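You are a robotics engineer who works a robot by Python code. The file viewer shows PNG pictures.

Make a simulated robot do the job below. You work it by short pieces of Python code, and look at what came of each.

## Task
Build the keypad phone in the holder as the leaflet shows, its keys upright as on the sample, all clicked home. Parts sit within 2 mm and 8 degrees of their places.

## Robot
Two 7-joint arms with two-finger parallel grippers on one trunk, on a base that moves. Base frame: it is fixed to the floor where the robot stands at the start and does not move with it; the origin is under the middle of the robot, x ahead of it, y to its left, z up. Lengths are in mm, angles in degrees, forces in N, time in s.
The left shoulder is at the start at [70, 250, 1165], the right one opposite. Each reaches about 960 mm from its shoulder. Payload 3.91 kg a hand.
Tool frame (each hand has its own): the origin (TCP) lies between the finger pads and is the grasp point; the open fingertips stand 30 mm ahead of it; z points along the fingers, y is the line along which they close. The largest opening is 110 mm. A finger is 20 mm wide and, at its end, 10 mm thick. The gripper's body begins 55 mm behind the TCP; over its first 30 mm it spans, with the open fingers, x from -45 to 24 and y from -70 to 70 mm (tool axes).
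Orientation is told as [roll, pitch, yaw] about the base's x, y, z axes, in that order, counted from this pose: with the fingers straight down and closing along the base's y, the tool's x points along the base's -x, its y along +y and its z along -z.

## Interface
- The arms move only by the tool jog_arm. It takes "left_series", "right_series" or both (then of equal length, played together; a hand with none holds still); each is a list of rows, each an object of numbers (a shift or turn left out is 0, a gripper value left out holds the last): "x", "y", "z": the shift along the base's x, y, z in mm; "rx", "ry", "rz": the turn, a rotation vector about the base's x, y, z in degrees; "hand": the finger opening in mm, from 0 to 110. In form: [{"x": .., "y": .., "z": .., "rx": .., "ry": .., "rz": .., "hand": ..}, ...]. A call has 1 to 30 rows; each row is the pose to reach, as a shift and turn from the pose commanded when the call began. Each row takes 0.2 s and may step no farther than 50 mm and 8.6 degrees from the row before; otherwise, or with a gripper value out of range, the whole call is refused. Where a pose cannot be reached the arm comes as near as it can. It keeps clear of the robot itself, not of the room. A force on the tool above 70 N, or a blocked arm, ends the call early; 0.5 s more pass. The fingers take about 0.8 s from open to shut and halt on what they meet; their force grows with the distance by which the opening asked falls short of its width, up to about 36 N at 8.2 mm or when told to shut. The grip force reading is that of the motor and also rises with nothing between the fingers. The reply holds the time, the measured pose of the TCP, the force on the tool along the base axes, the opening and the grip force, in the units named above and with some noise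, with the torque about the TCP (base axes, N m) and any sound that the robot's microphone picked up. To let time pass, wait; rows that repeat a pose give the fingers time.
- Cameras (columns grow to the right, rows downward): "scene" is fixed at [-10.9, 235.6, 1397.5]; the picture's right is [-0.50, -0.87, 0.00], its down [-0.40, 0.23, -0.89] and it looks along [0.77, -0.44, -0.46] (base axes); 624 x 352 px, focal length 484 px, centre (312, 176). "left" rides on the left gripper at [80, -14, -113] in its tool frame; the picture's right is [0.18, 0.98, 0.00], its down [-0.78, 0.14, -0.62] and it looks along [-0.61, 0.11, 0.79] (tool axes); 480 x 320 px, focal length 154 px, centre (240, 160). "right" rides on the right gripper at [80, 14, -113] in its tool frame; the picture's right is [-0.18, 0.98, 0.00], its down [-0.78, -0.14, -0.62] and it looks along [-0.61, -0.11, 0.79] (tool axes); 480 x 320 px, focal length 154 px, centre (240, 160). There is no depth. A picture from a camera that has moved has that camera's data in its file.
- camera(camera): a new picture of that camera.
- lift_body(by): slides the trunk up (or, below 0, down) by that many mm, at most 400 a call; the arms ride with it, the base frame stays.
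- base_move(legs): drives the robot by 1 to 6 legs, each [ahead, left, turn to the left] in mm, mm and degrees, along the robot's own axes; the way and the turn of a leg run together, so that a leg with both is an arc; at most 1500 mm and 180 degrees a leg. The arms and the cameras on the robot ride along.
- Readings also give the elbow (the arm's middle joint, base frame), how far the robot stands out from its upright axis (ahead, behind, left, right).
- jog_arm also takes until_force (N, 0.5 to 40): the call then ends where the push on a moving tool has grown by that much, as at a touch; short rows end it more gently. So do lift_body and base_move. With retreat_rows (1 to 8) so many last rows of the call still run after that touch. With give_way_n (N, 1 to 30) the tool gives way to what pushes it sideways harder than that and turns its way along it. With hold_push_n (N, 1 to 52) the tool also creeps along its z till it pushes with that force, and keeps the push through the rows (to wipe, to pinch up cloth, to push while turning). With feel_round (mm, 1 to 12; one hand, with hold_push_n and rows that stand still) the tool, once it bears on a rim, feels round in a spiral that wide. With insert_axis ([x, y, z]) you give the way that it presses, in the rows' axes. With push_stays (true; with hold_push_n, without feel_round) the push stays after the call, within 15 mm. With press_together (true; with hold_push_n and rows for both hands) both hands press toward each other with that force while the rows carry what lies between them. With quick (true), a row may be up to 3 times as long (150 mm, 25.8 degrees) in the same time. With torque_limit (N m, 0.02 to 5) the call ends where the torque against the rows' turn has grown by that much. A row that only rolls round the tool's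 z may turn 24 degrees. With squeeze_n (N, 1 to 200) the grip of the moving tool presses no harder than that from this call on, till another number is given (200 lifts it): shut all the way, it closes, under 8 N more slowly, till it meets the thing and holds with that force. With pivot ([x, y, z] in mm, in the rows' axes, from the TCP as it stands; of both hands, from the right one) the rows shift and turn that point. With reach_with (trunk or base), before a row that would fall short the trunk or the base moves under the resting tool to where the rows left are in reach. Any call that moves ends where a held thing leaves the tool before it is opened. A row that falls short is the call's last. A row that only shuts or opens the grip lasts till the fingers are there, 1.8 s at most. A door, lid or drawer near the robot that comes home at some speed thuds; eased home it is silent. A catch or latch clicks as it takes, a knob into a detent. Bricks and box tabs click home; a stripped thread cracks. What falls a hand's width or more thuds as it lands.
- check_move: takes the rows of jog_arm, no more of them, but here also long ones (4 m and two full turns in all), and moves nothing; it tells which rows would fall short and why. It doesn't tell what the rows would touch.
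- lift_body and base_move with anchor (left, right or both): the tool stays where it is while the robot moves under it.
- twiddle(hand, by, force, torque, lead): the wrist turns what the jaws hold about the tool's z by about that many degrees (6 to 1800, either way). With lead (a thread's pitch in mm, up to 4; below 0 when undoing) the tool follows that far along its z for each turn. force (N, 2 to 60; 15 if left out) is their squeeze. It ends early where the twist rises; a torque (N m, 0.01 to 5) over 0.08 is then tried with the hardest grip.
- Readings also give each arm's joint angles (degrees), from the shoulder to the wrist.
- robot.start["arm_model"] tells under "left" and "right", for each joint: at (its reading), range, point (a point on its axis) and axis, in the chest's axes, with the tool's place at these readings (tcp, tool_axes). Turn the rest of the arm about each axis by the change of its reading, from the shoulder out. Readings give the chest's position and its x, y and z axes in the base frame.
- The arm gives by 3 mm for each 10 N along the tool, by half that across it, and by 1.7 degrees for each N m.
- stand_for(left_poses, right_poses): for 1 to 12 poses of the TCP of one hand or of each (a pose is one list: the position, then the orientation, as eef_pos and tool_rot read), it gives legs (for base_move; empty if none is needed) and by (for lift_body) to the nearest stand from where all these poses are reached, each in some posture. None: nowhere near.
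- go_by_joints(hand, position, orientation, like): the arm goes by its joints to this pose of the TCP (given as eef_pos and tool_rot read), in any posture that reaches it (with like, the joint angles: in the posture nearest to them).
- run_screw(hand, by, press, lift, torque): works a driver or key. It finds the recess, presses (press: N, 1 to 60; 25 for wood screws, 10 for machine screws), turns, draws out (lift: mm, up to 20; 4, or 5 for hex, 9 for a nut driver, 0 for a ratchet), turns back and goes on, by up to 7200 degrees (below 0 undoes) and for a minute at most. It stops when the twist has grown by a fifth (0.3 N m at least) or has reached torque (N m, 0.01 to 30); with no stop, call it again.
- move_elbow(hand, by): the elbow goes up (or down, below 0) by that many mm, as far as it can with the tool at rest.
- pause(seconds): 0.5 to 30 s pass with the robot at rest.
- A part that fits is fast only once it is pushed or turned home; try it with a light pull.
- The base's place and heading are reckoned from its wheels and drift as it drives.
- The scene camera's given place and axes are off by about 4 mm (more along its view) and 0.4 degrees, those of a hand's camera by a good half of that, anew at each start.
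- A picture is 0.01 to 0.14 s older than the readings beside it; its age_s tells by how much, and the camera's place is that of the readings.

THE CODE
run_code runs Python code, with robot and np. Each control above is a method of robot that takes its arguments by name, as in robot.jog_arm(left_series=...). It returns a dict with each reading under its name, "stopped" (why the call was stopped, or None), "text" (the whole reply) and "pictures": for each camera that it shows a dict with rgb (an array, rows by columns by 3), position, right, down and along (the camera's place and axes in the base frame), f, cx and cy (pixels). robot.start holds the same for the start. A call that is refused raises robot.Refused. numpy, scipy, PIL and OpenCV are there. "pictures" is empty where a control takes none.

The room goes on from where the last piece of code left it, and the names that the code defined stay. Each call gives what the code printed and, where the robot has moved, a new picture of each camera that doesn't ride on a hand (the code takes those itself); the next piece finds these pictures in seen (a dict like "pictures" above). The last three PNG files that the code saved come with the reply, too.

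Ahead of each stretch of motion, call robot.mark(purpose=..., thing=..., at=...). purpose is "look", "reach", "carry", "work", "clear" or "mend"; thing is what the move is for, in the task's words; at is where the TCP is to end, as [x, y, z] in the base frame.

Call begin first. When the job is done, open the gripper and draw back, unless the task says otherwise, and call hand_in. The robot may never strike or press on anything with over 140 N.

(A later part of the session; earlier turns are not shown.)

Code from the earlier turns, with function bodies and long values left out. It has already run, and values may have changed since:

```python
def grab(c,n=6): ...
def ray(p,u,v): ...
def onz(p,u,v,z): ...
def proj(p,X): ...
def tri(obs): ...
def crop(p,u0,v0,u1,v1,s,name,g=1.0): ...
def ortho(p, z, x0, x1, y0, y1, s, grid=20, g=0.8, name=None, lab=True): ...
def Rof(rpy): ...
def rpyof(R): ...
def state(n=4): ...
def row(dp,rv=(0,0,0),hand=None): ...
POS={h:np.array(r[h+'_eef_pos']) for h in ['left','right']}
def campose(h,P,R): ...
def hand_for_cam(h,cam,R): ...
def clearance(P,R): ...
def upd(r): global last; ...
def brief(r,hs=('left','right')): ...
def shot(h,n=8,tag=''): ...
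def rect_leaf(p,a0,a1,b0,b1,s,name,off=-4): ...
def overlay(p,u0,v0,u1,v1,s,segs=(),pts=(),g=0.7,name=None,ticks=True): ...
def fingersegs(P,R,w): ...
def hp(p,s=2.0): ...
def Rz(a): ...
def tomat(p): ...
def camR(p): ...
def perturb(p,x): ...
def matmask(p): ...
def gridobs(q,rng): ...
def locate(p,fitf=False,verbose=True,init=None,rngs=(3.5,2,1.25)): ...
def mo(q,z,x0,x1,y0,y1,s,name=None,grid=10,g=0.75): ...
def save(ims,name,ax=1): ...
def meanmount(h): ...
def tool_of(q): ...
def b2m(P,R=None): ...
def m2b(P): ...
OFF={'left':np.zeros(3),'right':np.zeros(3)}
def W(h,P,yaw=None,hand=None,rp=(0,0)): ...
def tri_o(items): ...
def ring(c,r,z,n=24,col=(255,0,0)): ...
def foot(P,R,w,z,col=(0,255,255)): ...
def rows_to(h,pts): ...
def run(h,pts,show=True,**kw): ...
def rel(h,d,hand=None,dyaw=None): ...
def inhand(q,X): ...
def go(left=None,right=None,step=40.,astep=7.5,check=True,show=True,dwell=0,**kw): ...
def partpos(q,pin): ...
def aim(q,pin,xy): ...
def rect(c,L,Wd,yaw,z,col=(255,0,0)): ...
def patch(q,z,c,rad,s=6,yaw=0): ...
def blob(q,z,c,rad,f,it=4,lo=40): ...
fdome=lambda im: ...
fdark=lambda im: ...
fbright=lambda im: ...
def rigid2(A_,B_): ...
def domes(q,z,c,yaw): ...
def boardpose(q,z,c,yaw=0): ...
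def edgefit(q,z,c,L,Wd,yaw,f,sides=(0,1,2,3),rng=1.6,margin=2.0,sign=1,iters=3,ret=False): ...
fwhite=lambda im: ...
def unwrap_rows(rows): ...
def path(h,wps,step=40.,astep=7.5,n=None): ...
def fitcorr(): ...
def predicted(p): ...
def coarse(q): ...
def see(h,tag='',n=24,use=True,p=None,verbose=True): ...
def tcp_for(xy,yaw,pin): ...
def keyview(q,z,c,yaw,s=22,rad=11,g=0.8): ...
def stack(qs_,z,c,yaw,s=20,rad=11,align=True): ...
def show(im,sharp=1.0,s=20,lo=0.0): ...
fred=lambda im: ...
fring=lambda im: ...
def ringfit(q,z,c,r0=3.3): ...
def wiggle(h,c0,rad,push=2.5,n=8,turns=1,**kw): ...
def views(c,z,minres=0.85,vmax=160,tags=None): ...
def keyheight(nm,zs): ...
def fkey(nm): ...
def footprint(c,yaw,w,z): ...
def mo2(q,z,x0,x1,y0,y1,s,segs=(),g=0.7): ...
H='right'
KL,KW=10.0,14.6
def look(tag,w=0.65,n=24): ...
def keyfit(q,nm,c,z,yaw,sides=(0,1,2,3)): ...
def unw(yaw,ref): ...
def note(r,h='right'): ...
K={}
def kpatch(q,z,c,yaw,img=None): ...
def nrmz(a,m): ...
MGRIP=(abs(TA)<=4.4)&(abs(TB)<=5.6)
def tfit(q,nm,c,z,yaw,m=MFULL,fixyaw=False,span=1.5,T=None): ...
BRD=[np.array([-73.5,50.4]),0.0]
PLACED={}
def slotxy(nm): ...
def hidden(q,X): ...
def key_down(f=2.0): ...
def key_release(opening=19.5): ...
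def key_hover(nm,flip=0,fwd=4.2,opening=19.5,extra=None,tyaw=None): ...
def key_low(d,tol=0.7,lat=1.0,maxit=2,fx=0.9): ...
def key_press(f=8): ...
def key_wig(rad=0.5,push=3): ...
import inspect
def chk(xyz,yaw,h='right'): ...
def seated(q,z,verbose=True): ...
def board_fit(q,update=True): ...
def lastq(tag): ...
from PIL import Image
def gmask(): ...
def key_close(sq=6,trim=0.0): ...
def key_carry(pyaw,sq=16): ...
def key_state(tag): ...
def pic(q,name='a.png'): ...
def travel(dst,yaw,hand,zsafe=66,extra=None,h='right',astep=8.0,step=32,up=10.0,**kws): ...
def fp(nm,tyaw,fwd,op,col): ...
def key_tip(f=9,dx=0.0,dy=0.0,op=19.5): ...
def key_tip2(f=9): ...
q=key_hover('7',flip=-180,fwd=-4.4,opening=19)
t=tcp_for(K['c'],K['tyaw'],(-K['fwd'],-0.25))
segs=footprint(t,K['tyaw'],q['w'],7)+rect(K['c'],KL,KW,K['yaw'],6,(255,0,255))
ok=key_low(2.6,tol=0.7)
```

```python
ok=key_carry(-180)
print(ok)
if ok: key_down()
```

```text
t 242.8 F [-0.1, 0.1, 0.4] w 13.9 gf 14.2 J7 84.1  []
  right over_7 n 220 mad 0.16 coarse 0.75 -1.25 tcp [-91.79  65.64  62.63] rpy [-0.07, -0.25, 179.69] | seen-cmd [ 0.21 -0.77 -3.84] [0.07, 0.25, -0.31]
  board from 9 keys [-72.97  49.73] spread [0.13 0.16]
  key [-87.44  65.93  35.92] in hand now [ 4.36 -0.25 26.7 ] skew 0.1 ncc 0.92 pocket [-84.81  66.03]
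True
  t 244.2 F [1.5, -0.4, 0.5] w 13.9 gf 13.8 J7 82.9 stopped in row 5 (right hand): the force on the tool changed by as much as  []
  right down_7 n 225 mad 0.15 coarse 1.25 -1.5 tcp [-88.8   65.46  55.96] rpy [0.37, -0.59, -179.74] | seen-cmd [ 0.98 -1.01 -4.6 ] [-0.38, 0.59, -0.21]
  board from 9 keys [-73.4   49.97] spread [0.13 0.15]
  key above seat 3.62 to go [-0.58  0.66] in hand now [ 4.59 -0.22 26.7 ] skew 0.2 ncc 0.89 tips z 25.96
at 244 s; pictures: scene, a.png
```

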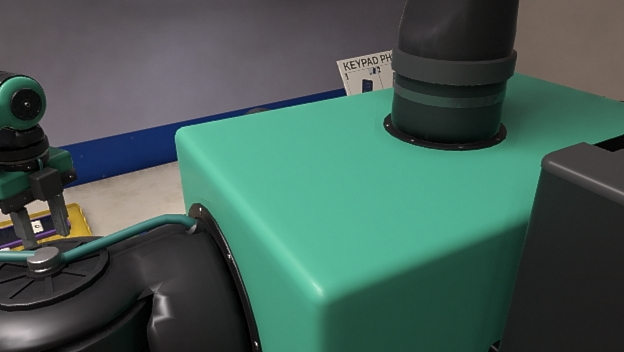

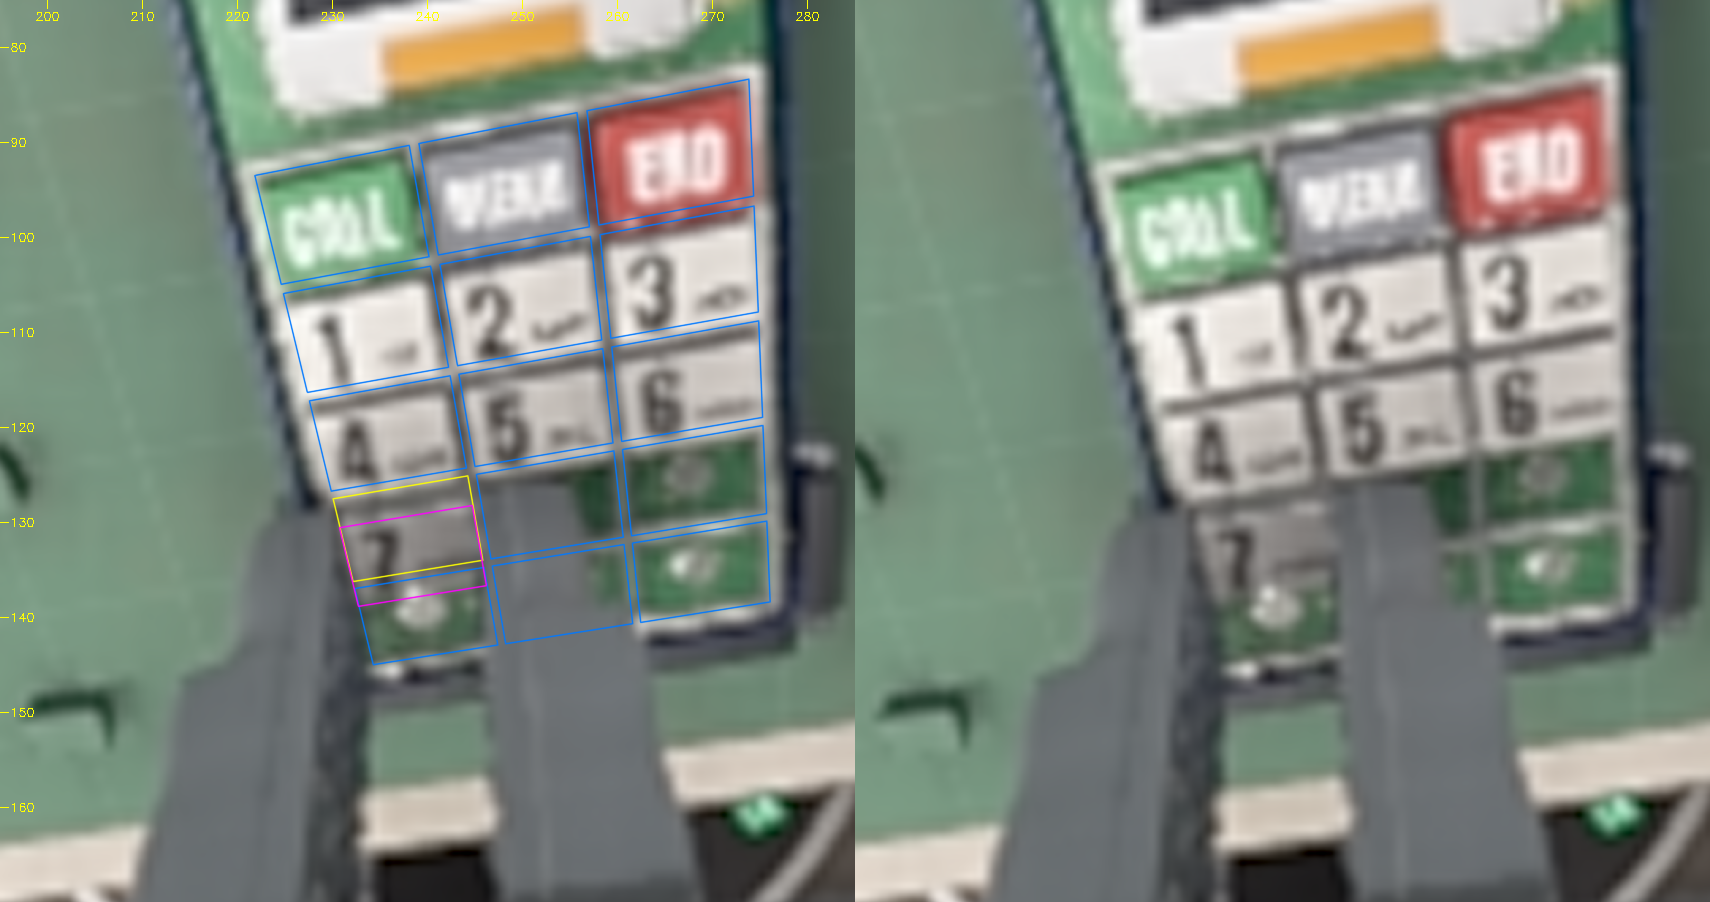

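```python
q=key_wig()
```

```text
t 246.2 F [-1.1, 0.9, 3.0] w 13.9 gf 14.4 J7 82.9  []
  right wig_7 n 219 mad 0.16 coarse 0.0 0.5 tcp [-89.49  65.92  53.58] rpy [0.34, -0.59, -179.74] | seen-cmd [ 0.75 -1.07 -4.28] [-0.34, 0.59, -0.21]
  board from 9 keys [-73.69  49.85] spread [0.1  0.12]
  key above seat 1.24 to go [-0.18  0.06] in hand now [ 4.46 -0.23 26.7 ] skew 0.0 ncc 0.91 tips z 23.58
at 246 s; pictures: scene, a.png
```

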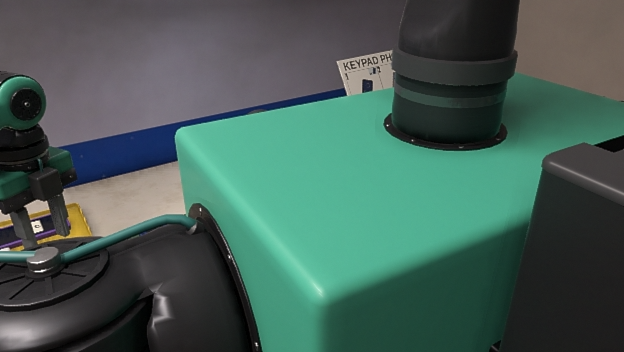

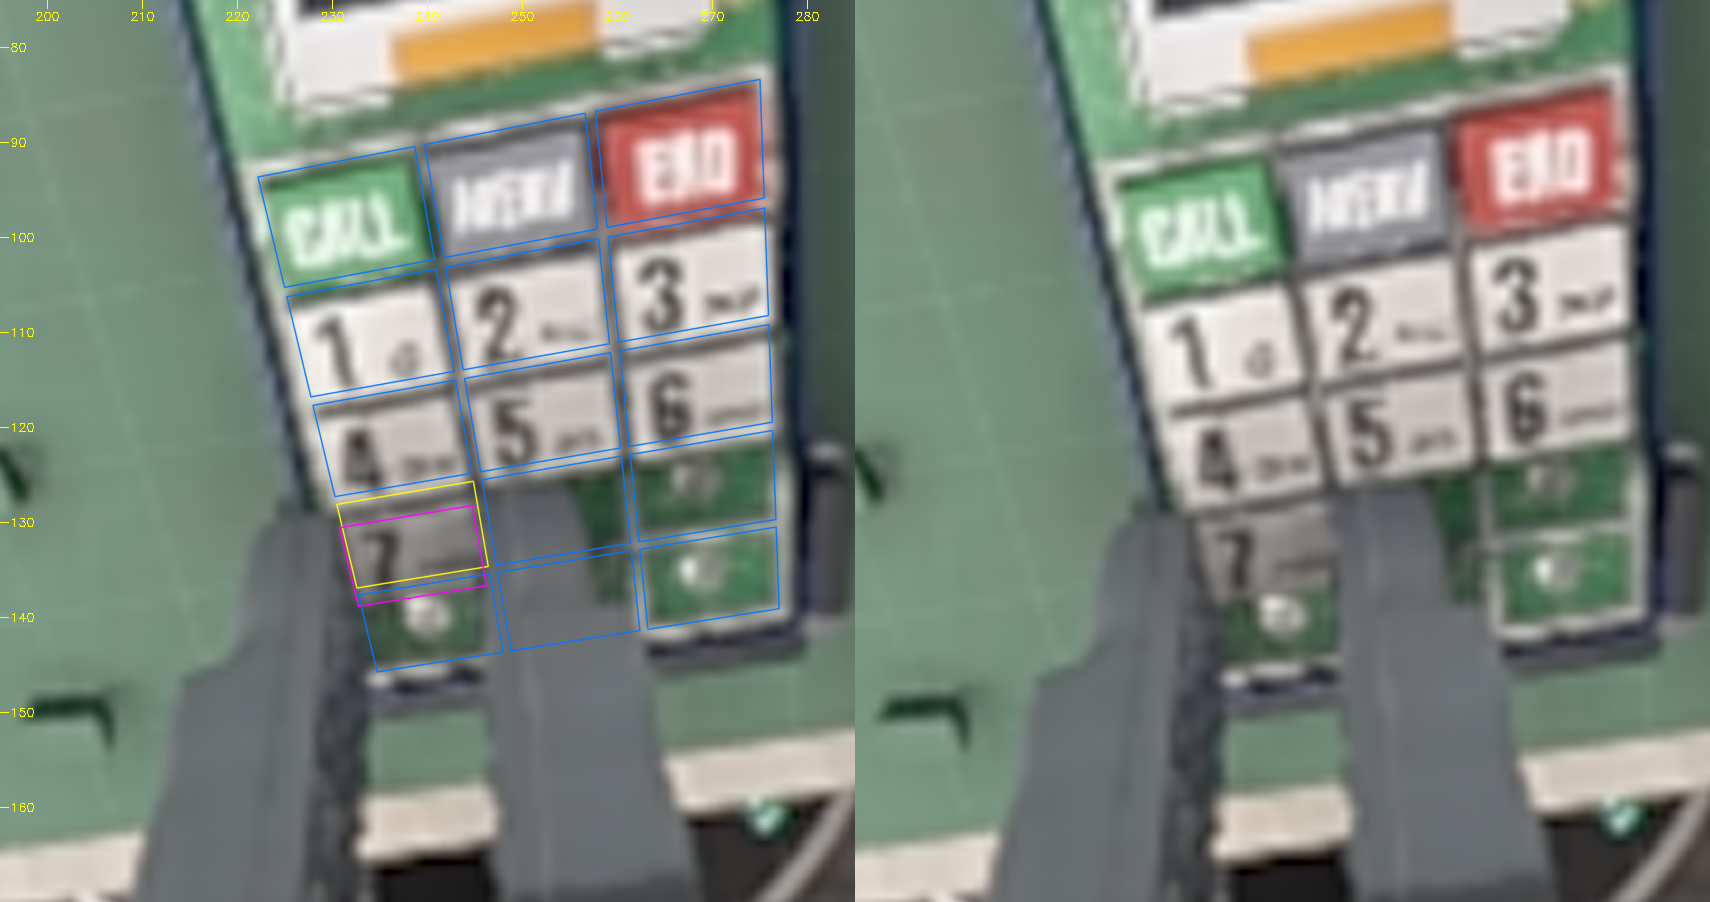

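```python
s=key_press(7)
print(s)
if s: key_release()
```

```text
t 247.8 F [0.7, -0.5, 0.6] w 13.9 gf 13.9 J7 83.1 stopped in row 5 (right hand): the force on the tool changed by as much as  ['heard: snap, pop']
  right press_7 n 221 mad 0.15 coarse 0.5 0.25 tcp [-89.59  65.94  52.43] rpy [0.31, -0.26, -179.79] | seen-cmd [ 0.75 -1.09 -3.23] [-0.31, 0.26, -0.26]
  board from 9 keys [-73.38  49.52] spread [0.11 0.13]
  key above seat 0.11 to go [ 0.07 -0.29] in hand now [ 4.48 -0.23 26.7 ] skew 0.1 ncc 0.92 tips z 22.43
True
  t 248.3 F [-0.1, -0.7, -0.2] w 19.6 gf 0.0 J7 83.2  []
at 248 s; pictures: scene, a.png
```

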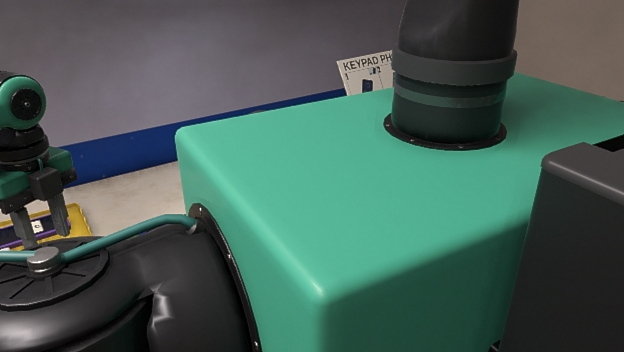

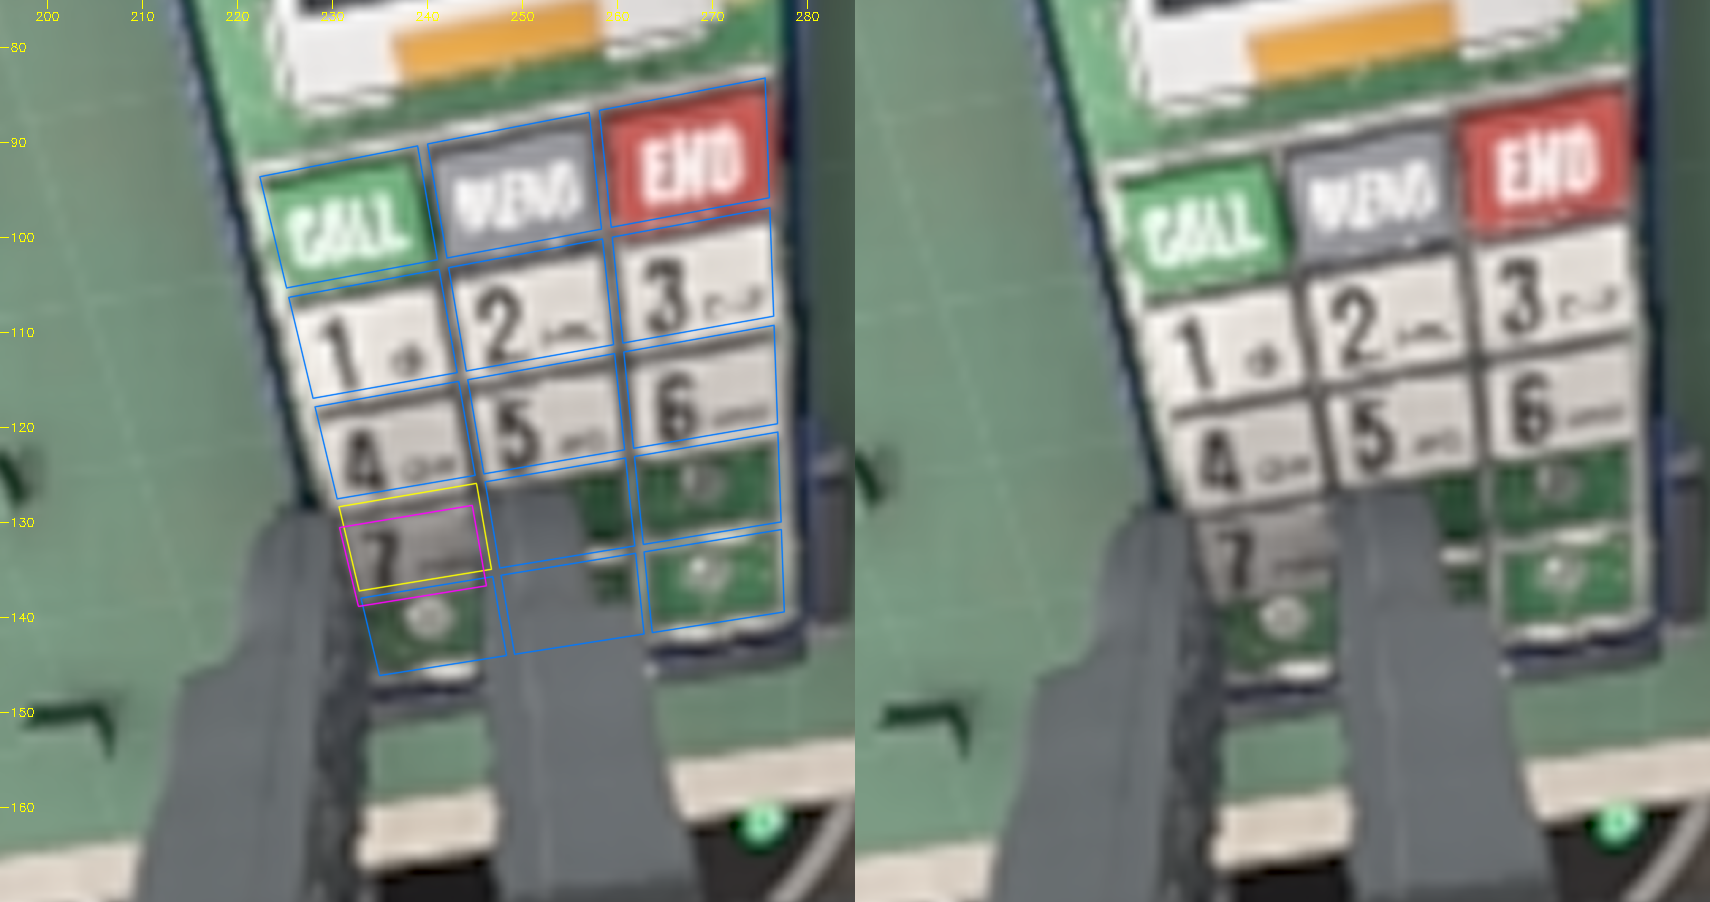

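```python
del PLACED['7']
robot.mark(purpose='mend',thing='key 7: press home again',at=(POS[H]+[3,0,3.4]).tolist())
r=run(H,[rel(H,[0,0,5]),rel(H,[0,0,9]),rel(H,[3,0,9])],show=False); note(r)
q=look('free_7',0.5); board_fit(q); seated(q,25.6); c=slotxy('7'); ft=tfit(q,'7',c,25.6,BRD[1],m=MGRIP,fixyaw=True); print('7',(ft[0]-c).round(2),ft[2],'ray',((c-q['position'][:2])/(q['position'][2]-25.6)).round(2))
print(key_tip2(9))
```

```text
t 249.2 F [-0.1, -0.8, 0.5] w 19.6 gf 0.1 J7 82.9  []
  right free_7 n 225 mad 0.15 coarse 0.25 -0.5 tcp [-86.69  66.5   60.58] rpy [0.36, -0.34, -179.79] | seen-cmd [ 0.64 -0.52 -4.08] [-0.36, 0.34, -0.26]
  board from 9 keys [-73.63  49.41] spread [0.1  0.14]
    CALL [0.05 0.06] 0.96
    END [ 0.04 -0.05] 0.96
    MENU [ 0.05 -0.33] 0.97
    1 [-0.01  0.04] 0.97
    3 [-0.06 -0.18] 0.97
    2 [ 0.01 -0.06] 0.97
    6 [-0.22  0.01] 0.96
    4 [0.13 0.07] 0.97
7 [-0.06  0.13] 0.95 ray [-0.53  0.09]
  t 250.6 F [-0.4, 0.4, 0.3] w 0.1 gf 0.0 J7 82.8  []
  t 253.0 F [0.5, -0.3, 0.1] w 0.1 gf 0.0 J7 82.6 stopped in row 10 (right hand): the force on the tool changed by as much as []
  right tip1_7 n 230 mad 0.15 coarse -0.25 -1.0 tcp [-85.68  66.47  55.87] rpy [0.25, -0.36, -179.75] | seen-cmd [ 1.65 -0.55 -3.79] [-0.25, 0.36, -0.22]
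  tips z 25.87
False
at 253 s; pictures: scene, a.png
```

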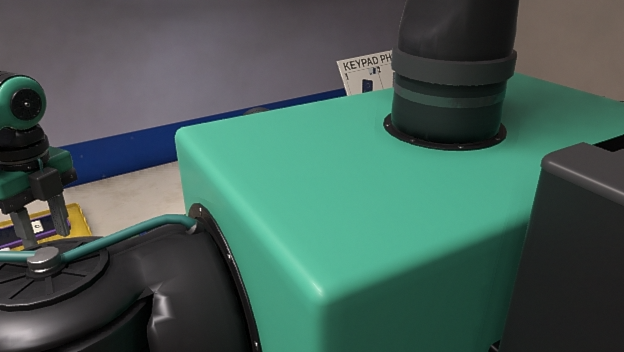

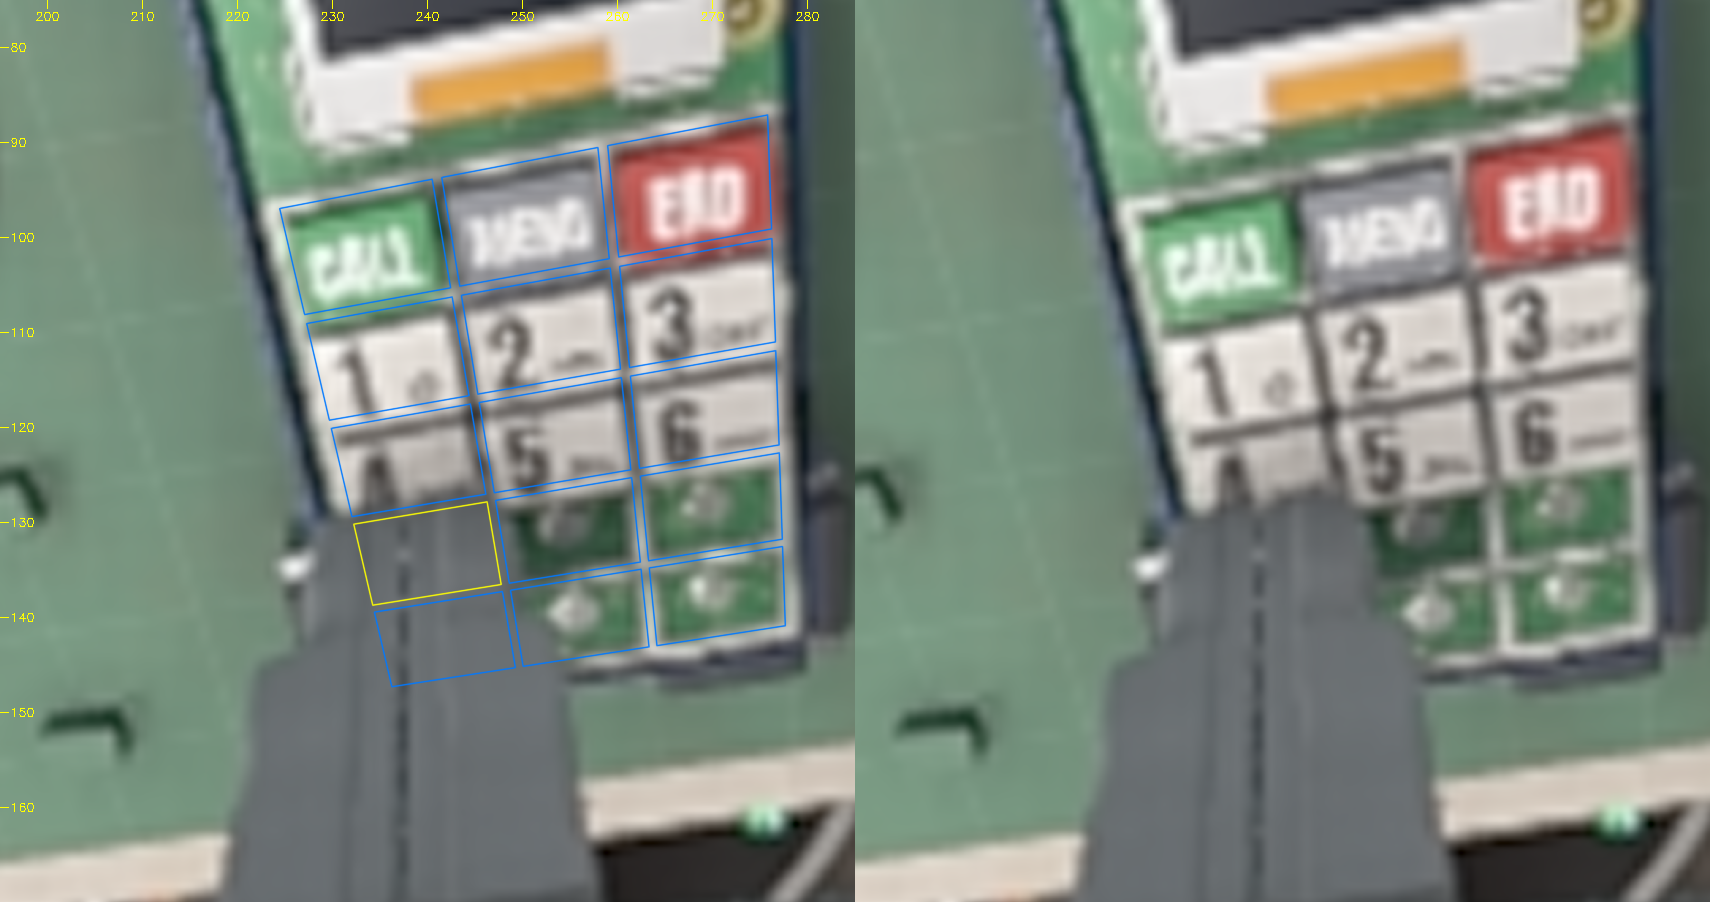

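```python
PLACED['7']=True
q=key_hover('9',flip=-180,fwd=2.8,opening=19)
t=tcp_for(K['c'],K['tyaw'],(-K['fwd'],-0.25))
segs=footprint(t,K['tyaw'],q['w'],7)+rect(K['c'],KL,KW,K['yaw'],6,(255,0,255))
Image.fromarray(np.hstack([mo2(k,7,-90,-25,-80,-10,10,segs) for k in (q,lastq('hover_7'))])).save('c.png')
```

```text
t 255.2 F [-0.2, -0.1, -0.1] w 18.7 gf 0.1 J7 62.7  []
  right hover_9 n 201 mad 0.17 coarse 1.75 -1.5 tcp [-57.02 -44.17  42.55] rpy [0.44, -0.58, -173.74] | seen-cmd [ 1.44 -2.61 -4.3 ] [-0.5, 0.53, 0.08]
  key: template (array([-60.09, -42.37]), 4.5, 0.93) edges (array([-59.8 , -42.24]), np.float64(5.34), {0: np.float64(0.22), 1: np.float64(0.01), 2: np.float64(-0.22), 3: np.float64(-0.05)}) was [-60.1  -42.28] 6.0
at 255 s; pictures: scene, b.png, c.png
```

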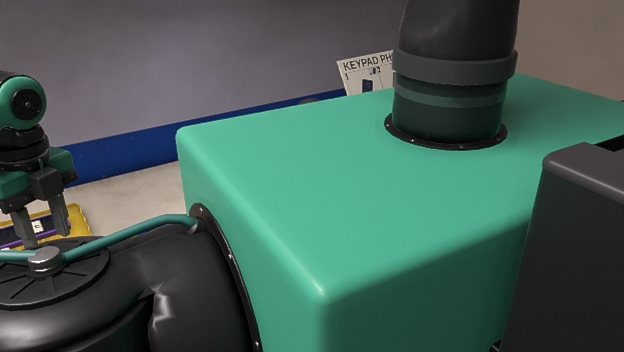

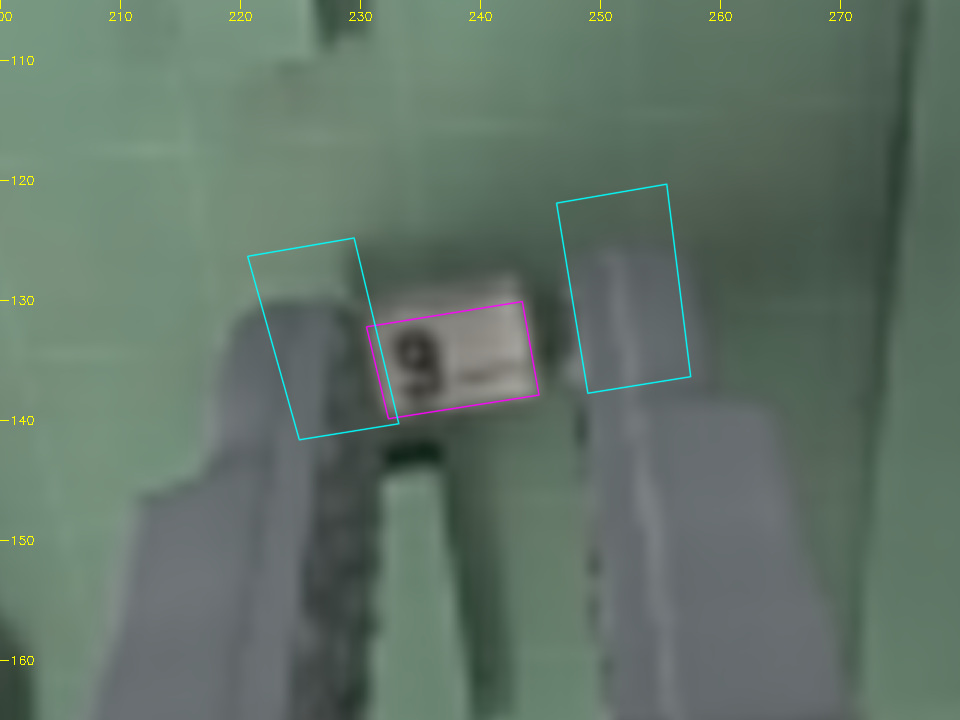

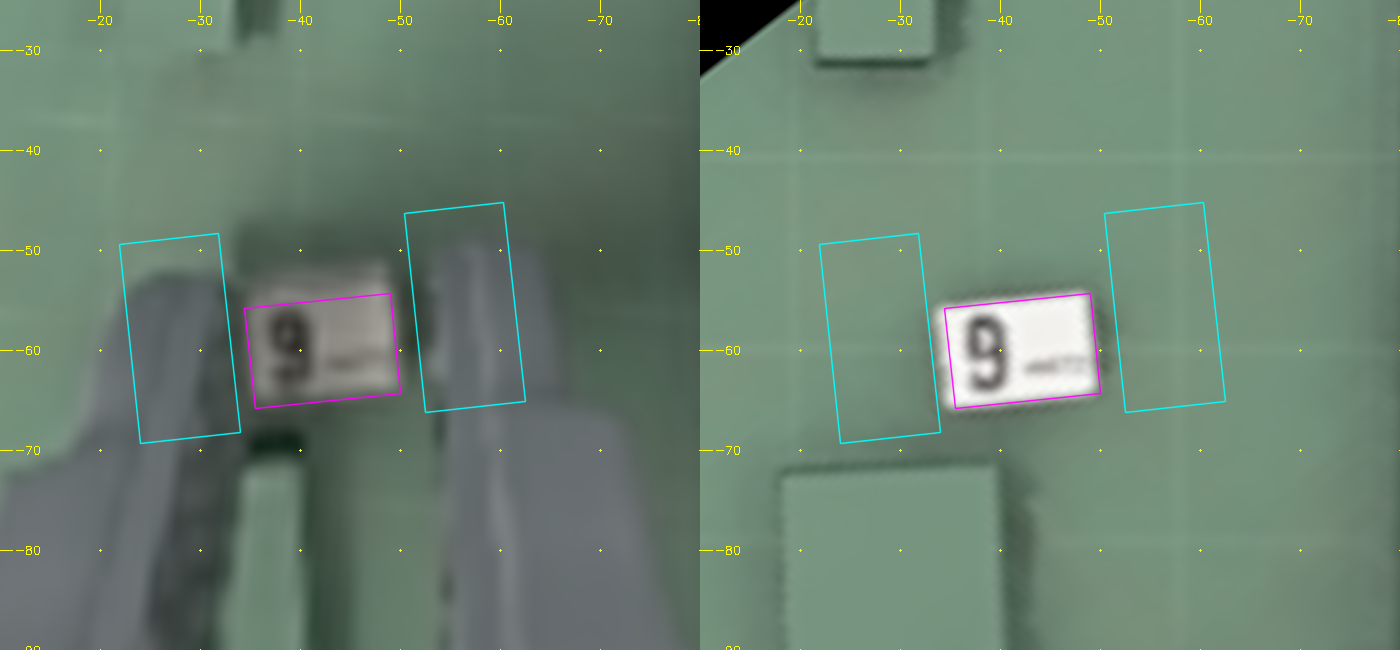

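```python
exec(inspect.getsource(key_hover).replace("look('hover_'+nm,0.8)","look('hover_'+nm,0.35)"))
OFF[H]=np.array([1.7,-1.2,-4.2])
K['c']=np.array([-60.0,-42.28]);K['yaw']=5.5;K['tyaw']=-174.4
ok=key_low(1.7,tol=0.45,fx=1.5,lat=0.9)
print(ok)
if ok: key_close(6)
```

```text
t 256.5 F [-0.3, -0.1, -0.1] w 18.7 gf 0.0 J7 63.5  []
  right low_9 n 187 mad 0.16 coarse 0.25 -1.0 tcp [-58.11 -42.33  34.75] rpy [0.28, -0.61, -174.57] | seen-cmd [ 0.77 -1.27 -3.75] [-0.33, 0.58, -0.16]
  err [ 0.93  0.07 -0.45] tool [0.93 0.01 0.44]
True
  t 257.5 F [0.6, 1.3, -0.6] w 13.7 gf 7.8 J7 63.4  []
  right grip_9 n 185 mad 0.15 coarse 1.5 -0.25 tcp [-58.21 -43.02  35.11] rpy [0.31, -0.74, -174.58] | seen-cmd [ 0.68 -1.96 -3.39] [-0.38, 0.71, -0.18]
  in hand: before [-1.34 -1.06 29.12] seen [-1.46 -0.25 29.13] skew 0.5 ncc 0.94 grip depth 0.87
at 258 s; pictures: scene, a.png
```

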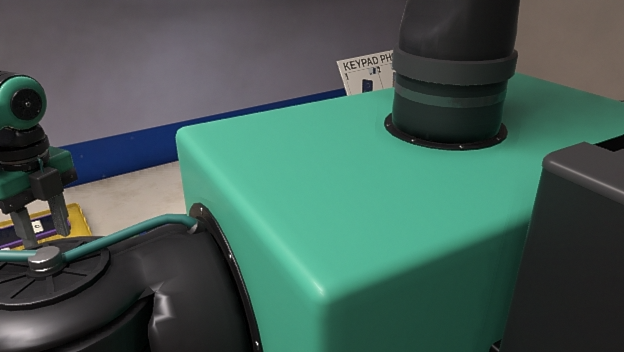

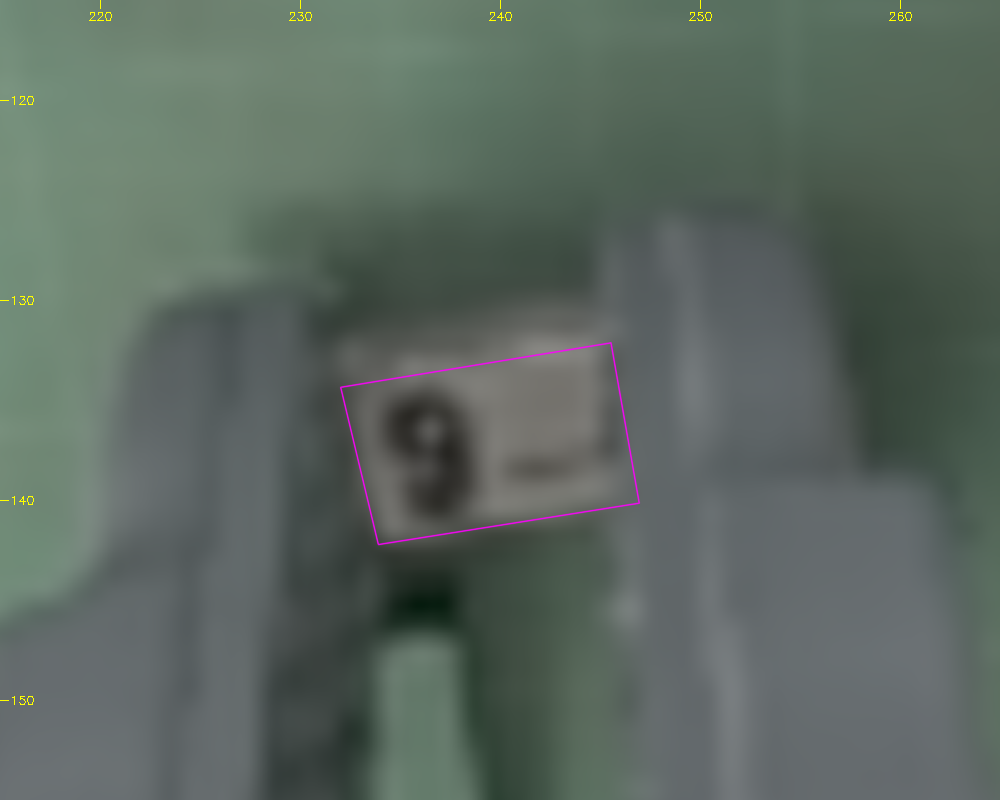

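```python
ok=key_carry(-180,sq=7)
print(ok)
if ok: key_down()
```

```text
t 259.3 F [0.9, -0.6, 0.3] w 13.7 gf 8.5 J7 80.0  []
  right over_9 n 244 mad 0.16 coarse 0.5 -0.5 tcp [-84.22  32.96  64.43] rpy [0.06, -0.39, -179.88] | seen-cmd [ 0.52 -1.38 -3.94] [-0.06, 0.39, 0.12]
  board from 8 keys [-73.96  49.39] spread [0.06 0.12]
  key [-85.87  33.17  35.32] in hand now [-1.53 -0.22 29.13] skew 0.3 ncc 0.95 pocket [-85.63  32.97]
True
  t 261.5 F [0.6, -0.1, 0.4] w 13.7 gf 8.2 J7 79.7 stopped in row 8 (right hand): the force on the tool changed by as much as  []
  right down_9 n 243 mad 0.17 coarse 1.0 -0.75 tcp [-84.    33.34  55.95] rpy [0.03, -0.35, -179.86] | seen-cmd [ 0.54 -0.79 -4.11] [-0.03, 0.35, -0.33]
  board from 7 keys [-73.46  49.57] spread [0.05 0.1 ]
  key above seat 1.23 to go [ 0.53 -0.47] in hand now [-1.33 -0.25 29.13] skew 1.0 ncc 0.92 tips z 25.95
at 261 s; pictures: scene, a.png
```

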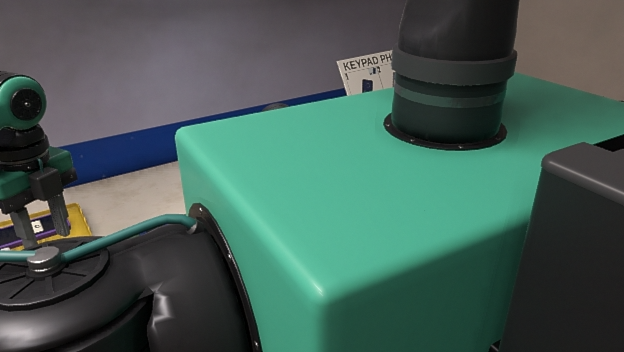

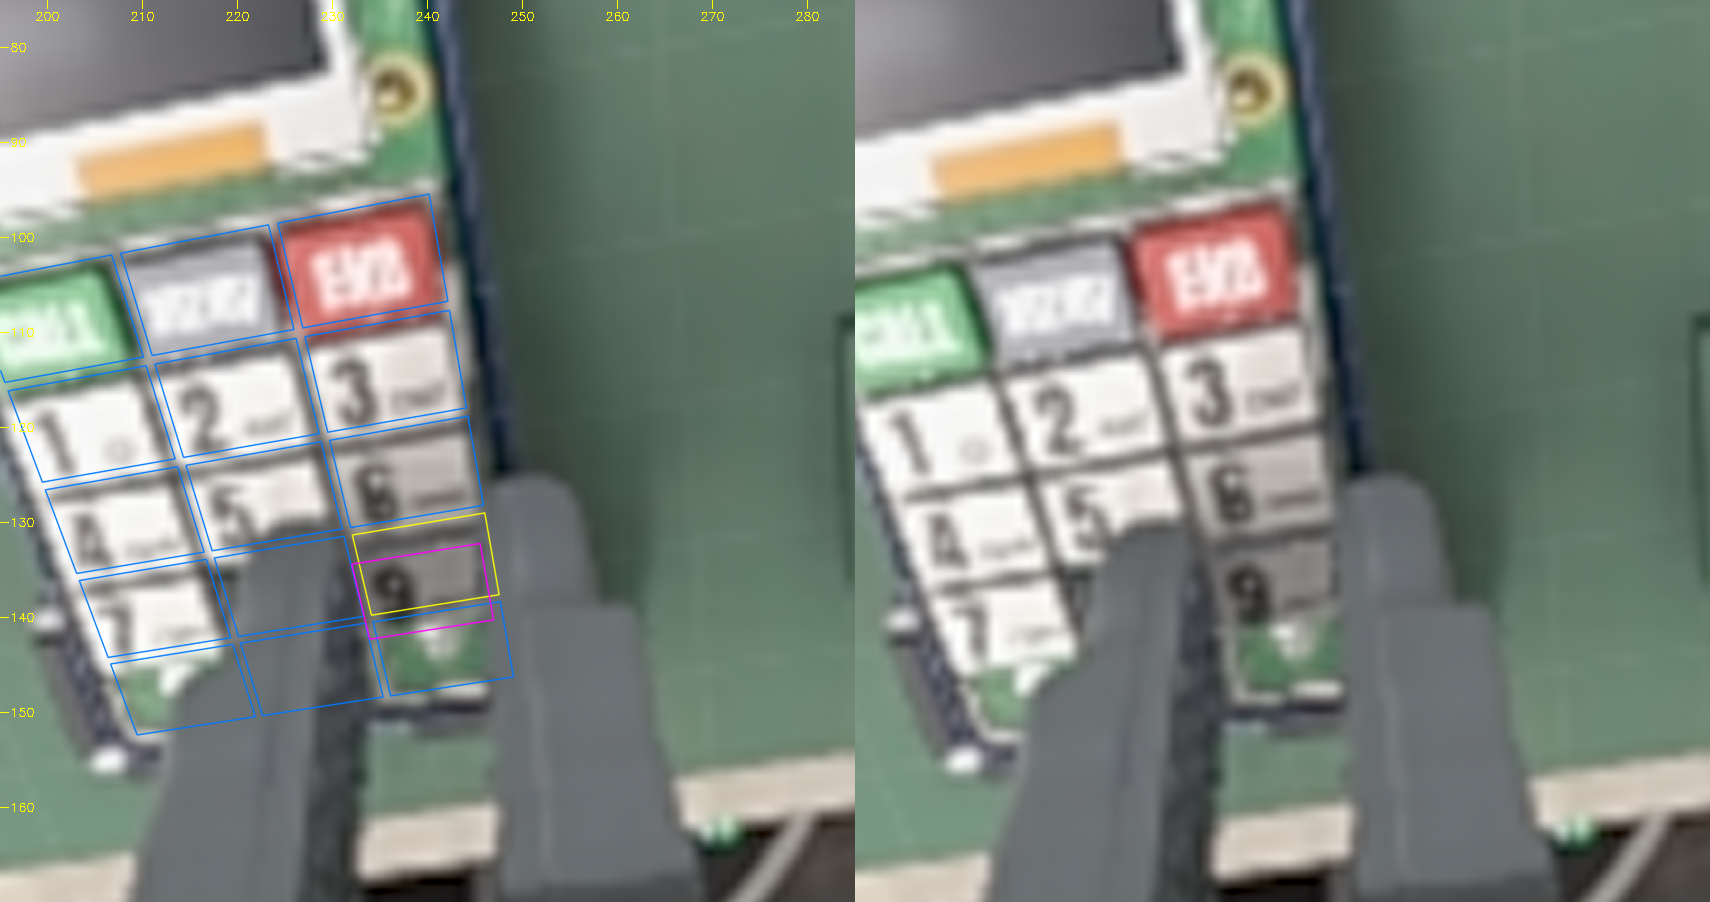

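```python
print(key_tip(9,dx=-1))
```

```text
t 262.3 F [0.3, -1.0, -0.5] w 19.4 gf 0.2 J7 79.8  []
  right free_9 n 240 mad 0.16 coarse -0.5 -0.75 tcp [-84.19  33.59  60.24] rpy [0.08, -0.38, -179.87] | seen-cmd [ 1.35 -0.53 -5.32] [-0.09, 0.38, -0.34]
  board from 8 keys [-73.47  49.63] spread [0.06 0.09]
  free key off pocket [-0.42  0.32] yaw 1.2 ncc 0.95
  t 263.4 F [-0.1, -0.3, -0.5] w 0.0 gf 20.2 J7 80.1  []
  t 266.1 F [0.1, 0.1, -0.1] w 0.0 gf 19.9 J7 79.9 stopped in row 11 (right hand): the force on the tool changed by as much as ['heard: snap']
  right tip1_9 n 244 mad 0.16 coarse -0.75 0.25 tcp [-84.3   33.12  55.92] rpy [0.47, -0.22, -179.87] | seen-cmd [ 1.24 -1.01 -3.15] [-0.47, 0.21, -0.34]
  tips z 25.92
True
at 266 s; pictures: scene, a.png
```

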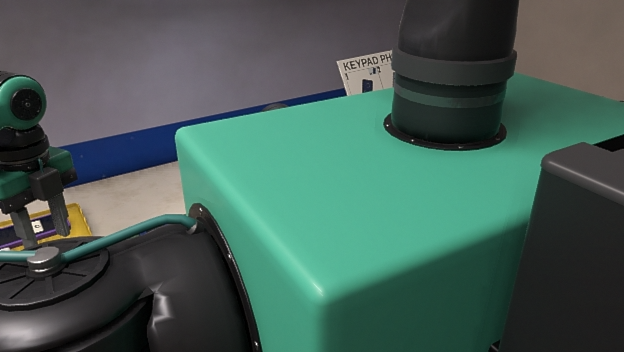

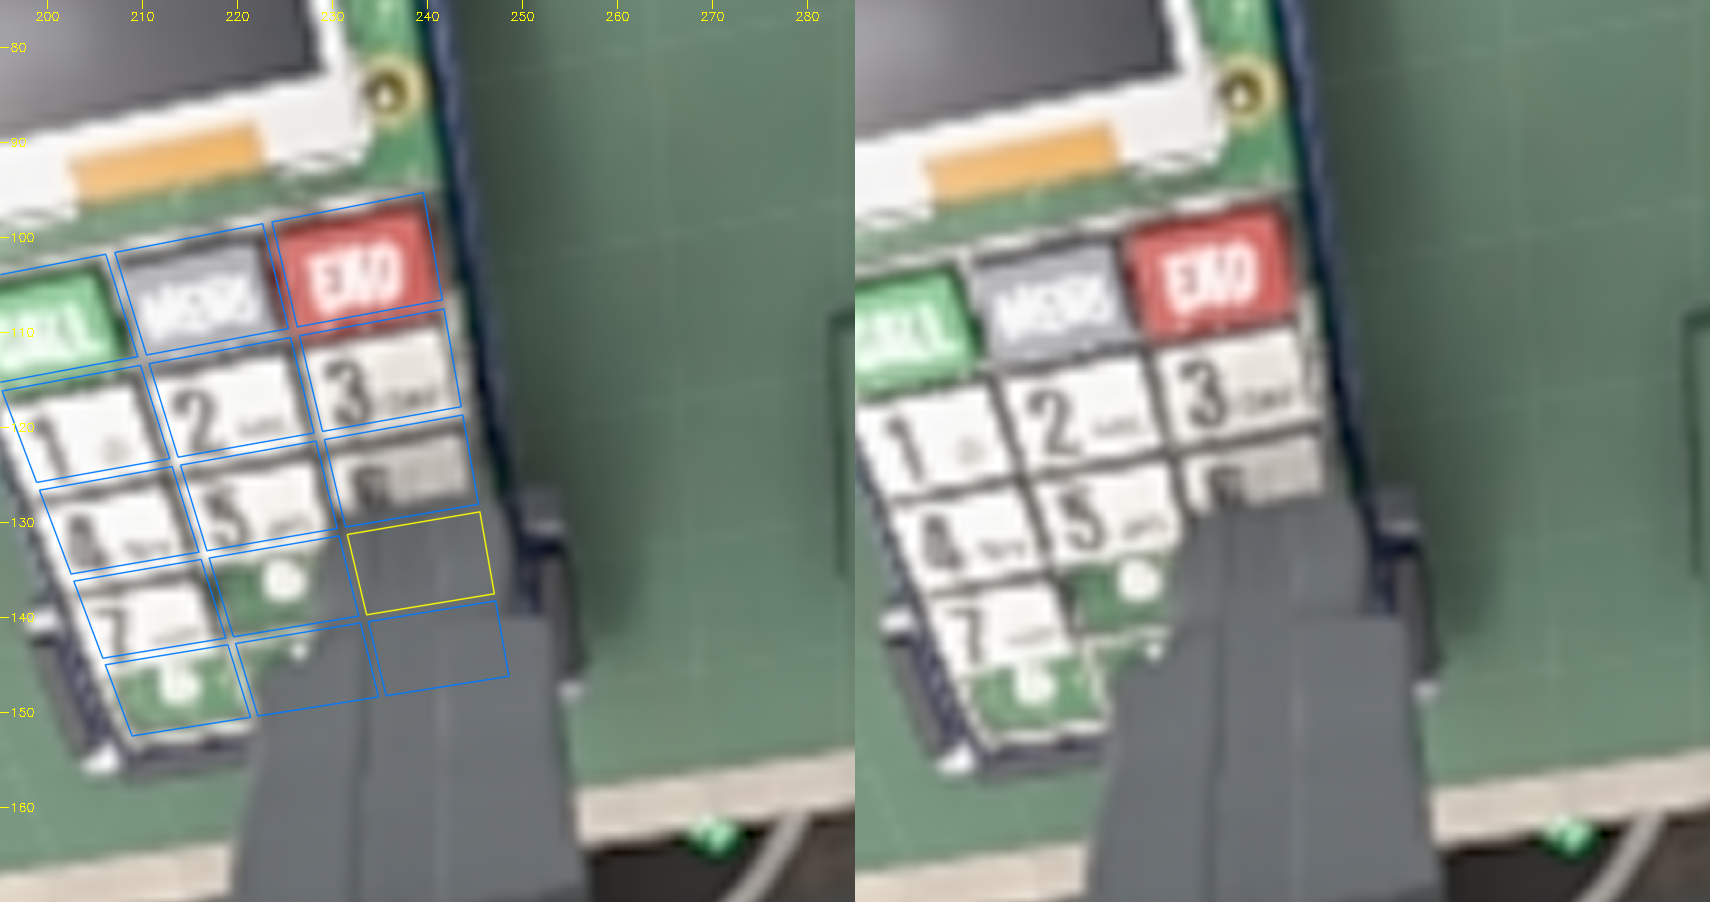

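```python
q=key_hover('8',flip=-180,fwd=0.0,opening=19.5)
f=tfit(q,'8',K['c'],K['z'],K['yaw'])
if f[2]>0.9 and np.linalg.norm(f[0]-K['c'])<0.8 and abs(f[1]-K['yaw'])<2.5:
    K['c']=(K['c']+f[0])/2
    ok=key_low(1.85,tol=0.4,fx=2)
    print(ok)
    if ok: key_close(6)
```

```text
t 270.0 F [0.2, -0.2, -0.5] w 19.1 gf 0.1 J7 -69.6  []
  right hover_8 n 204 mad 0.17 coarse 0.5 0.0 tcp [ 37.98 -82.23  43.4 ] rpy [0.06, -0.54, -55.43] | seen-cmd [ 1.3  -1.47 -3.5 ] [-0.41, -0.36, -0.19]
  key: template (array([ 37.51, -81.84]), 125.5, 0.97) edges (array([ 37.57, -81.69]), np.float64(123.02), {0: np.float64(0.19), 1: np.float64(0.01), 2: np.float64(-0.13), 3: np.float64(-0.04)}) was [ 37.57 -81.81] 124.6
  t 271.0 F [-0.5, -1.0, 0.4] w 19.1 gf 0.1 J7 -69.5  []
  right low_8 n 197 mad 0.16 coarse 0.75 1.0 tcp [ 37.55 -82.2   34.92] rpy [0.1, -0.54, -55.57] | seen-cmd [ 0.97 -1.62 -3.  ] [-0.38, -0.39, -0.33]
  err [ 0.2   0.51 -0.77] tool [0.32 0.45 0.76]
  t 271.4 F [-0.1, 0.1, 0.0] w 19.1 gf 0.1 J7 -69.5  []
  right low_8 n 200 mad 0.16 coarse 0.25 0.5 tcp [ 37.08 -82.22  33.89] rpy [0.1, -0.56, -55.58] | seen-cmd [ 0.37 -2.01 -3.49] [-0.4, -0.4, -0.34]
  err [0.67 0.54 0.26] tool [ 0.07  0.85 -0.26]
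True
  t 272.2 F [0.1, 0.7, 0.0] w 14.4 gf 3.9 J7 -69.4  []
  right grip_8 n 198 mad 0.15 coarse 0.0 0.5 tcp [ 36.77 -81.91  34.01] rpy [0.02, -0.47, -55.58] | seen-cmd [ 0.06 -1.69 -3.37] [-0.38, -0.28, -0.34]
  in hand: before [-0.14  0.67 28.01] seen [-0.36 -0.28 28.01] skew 0.5 ncc 0.96 grip depth 1.99
at 272 s; pictures: scene, b.png, a.png
```

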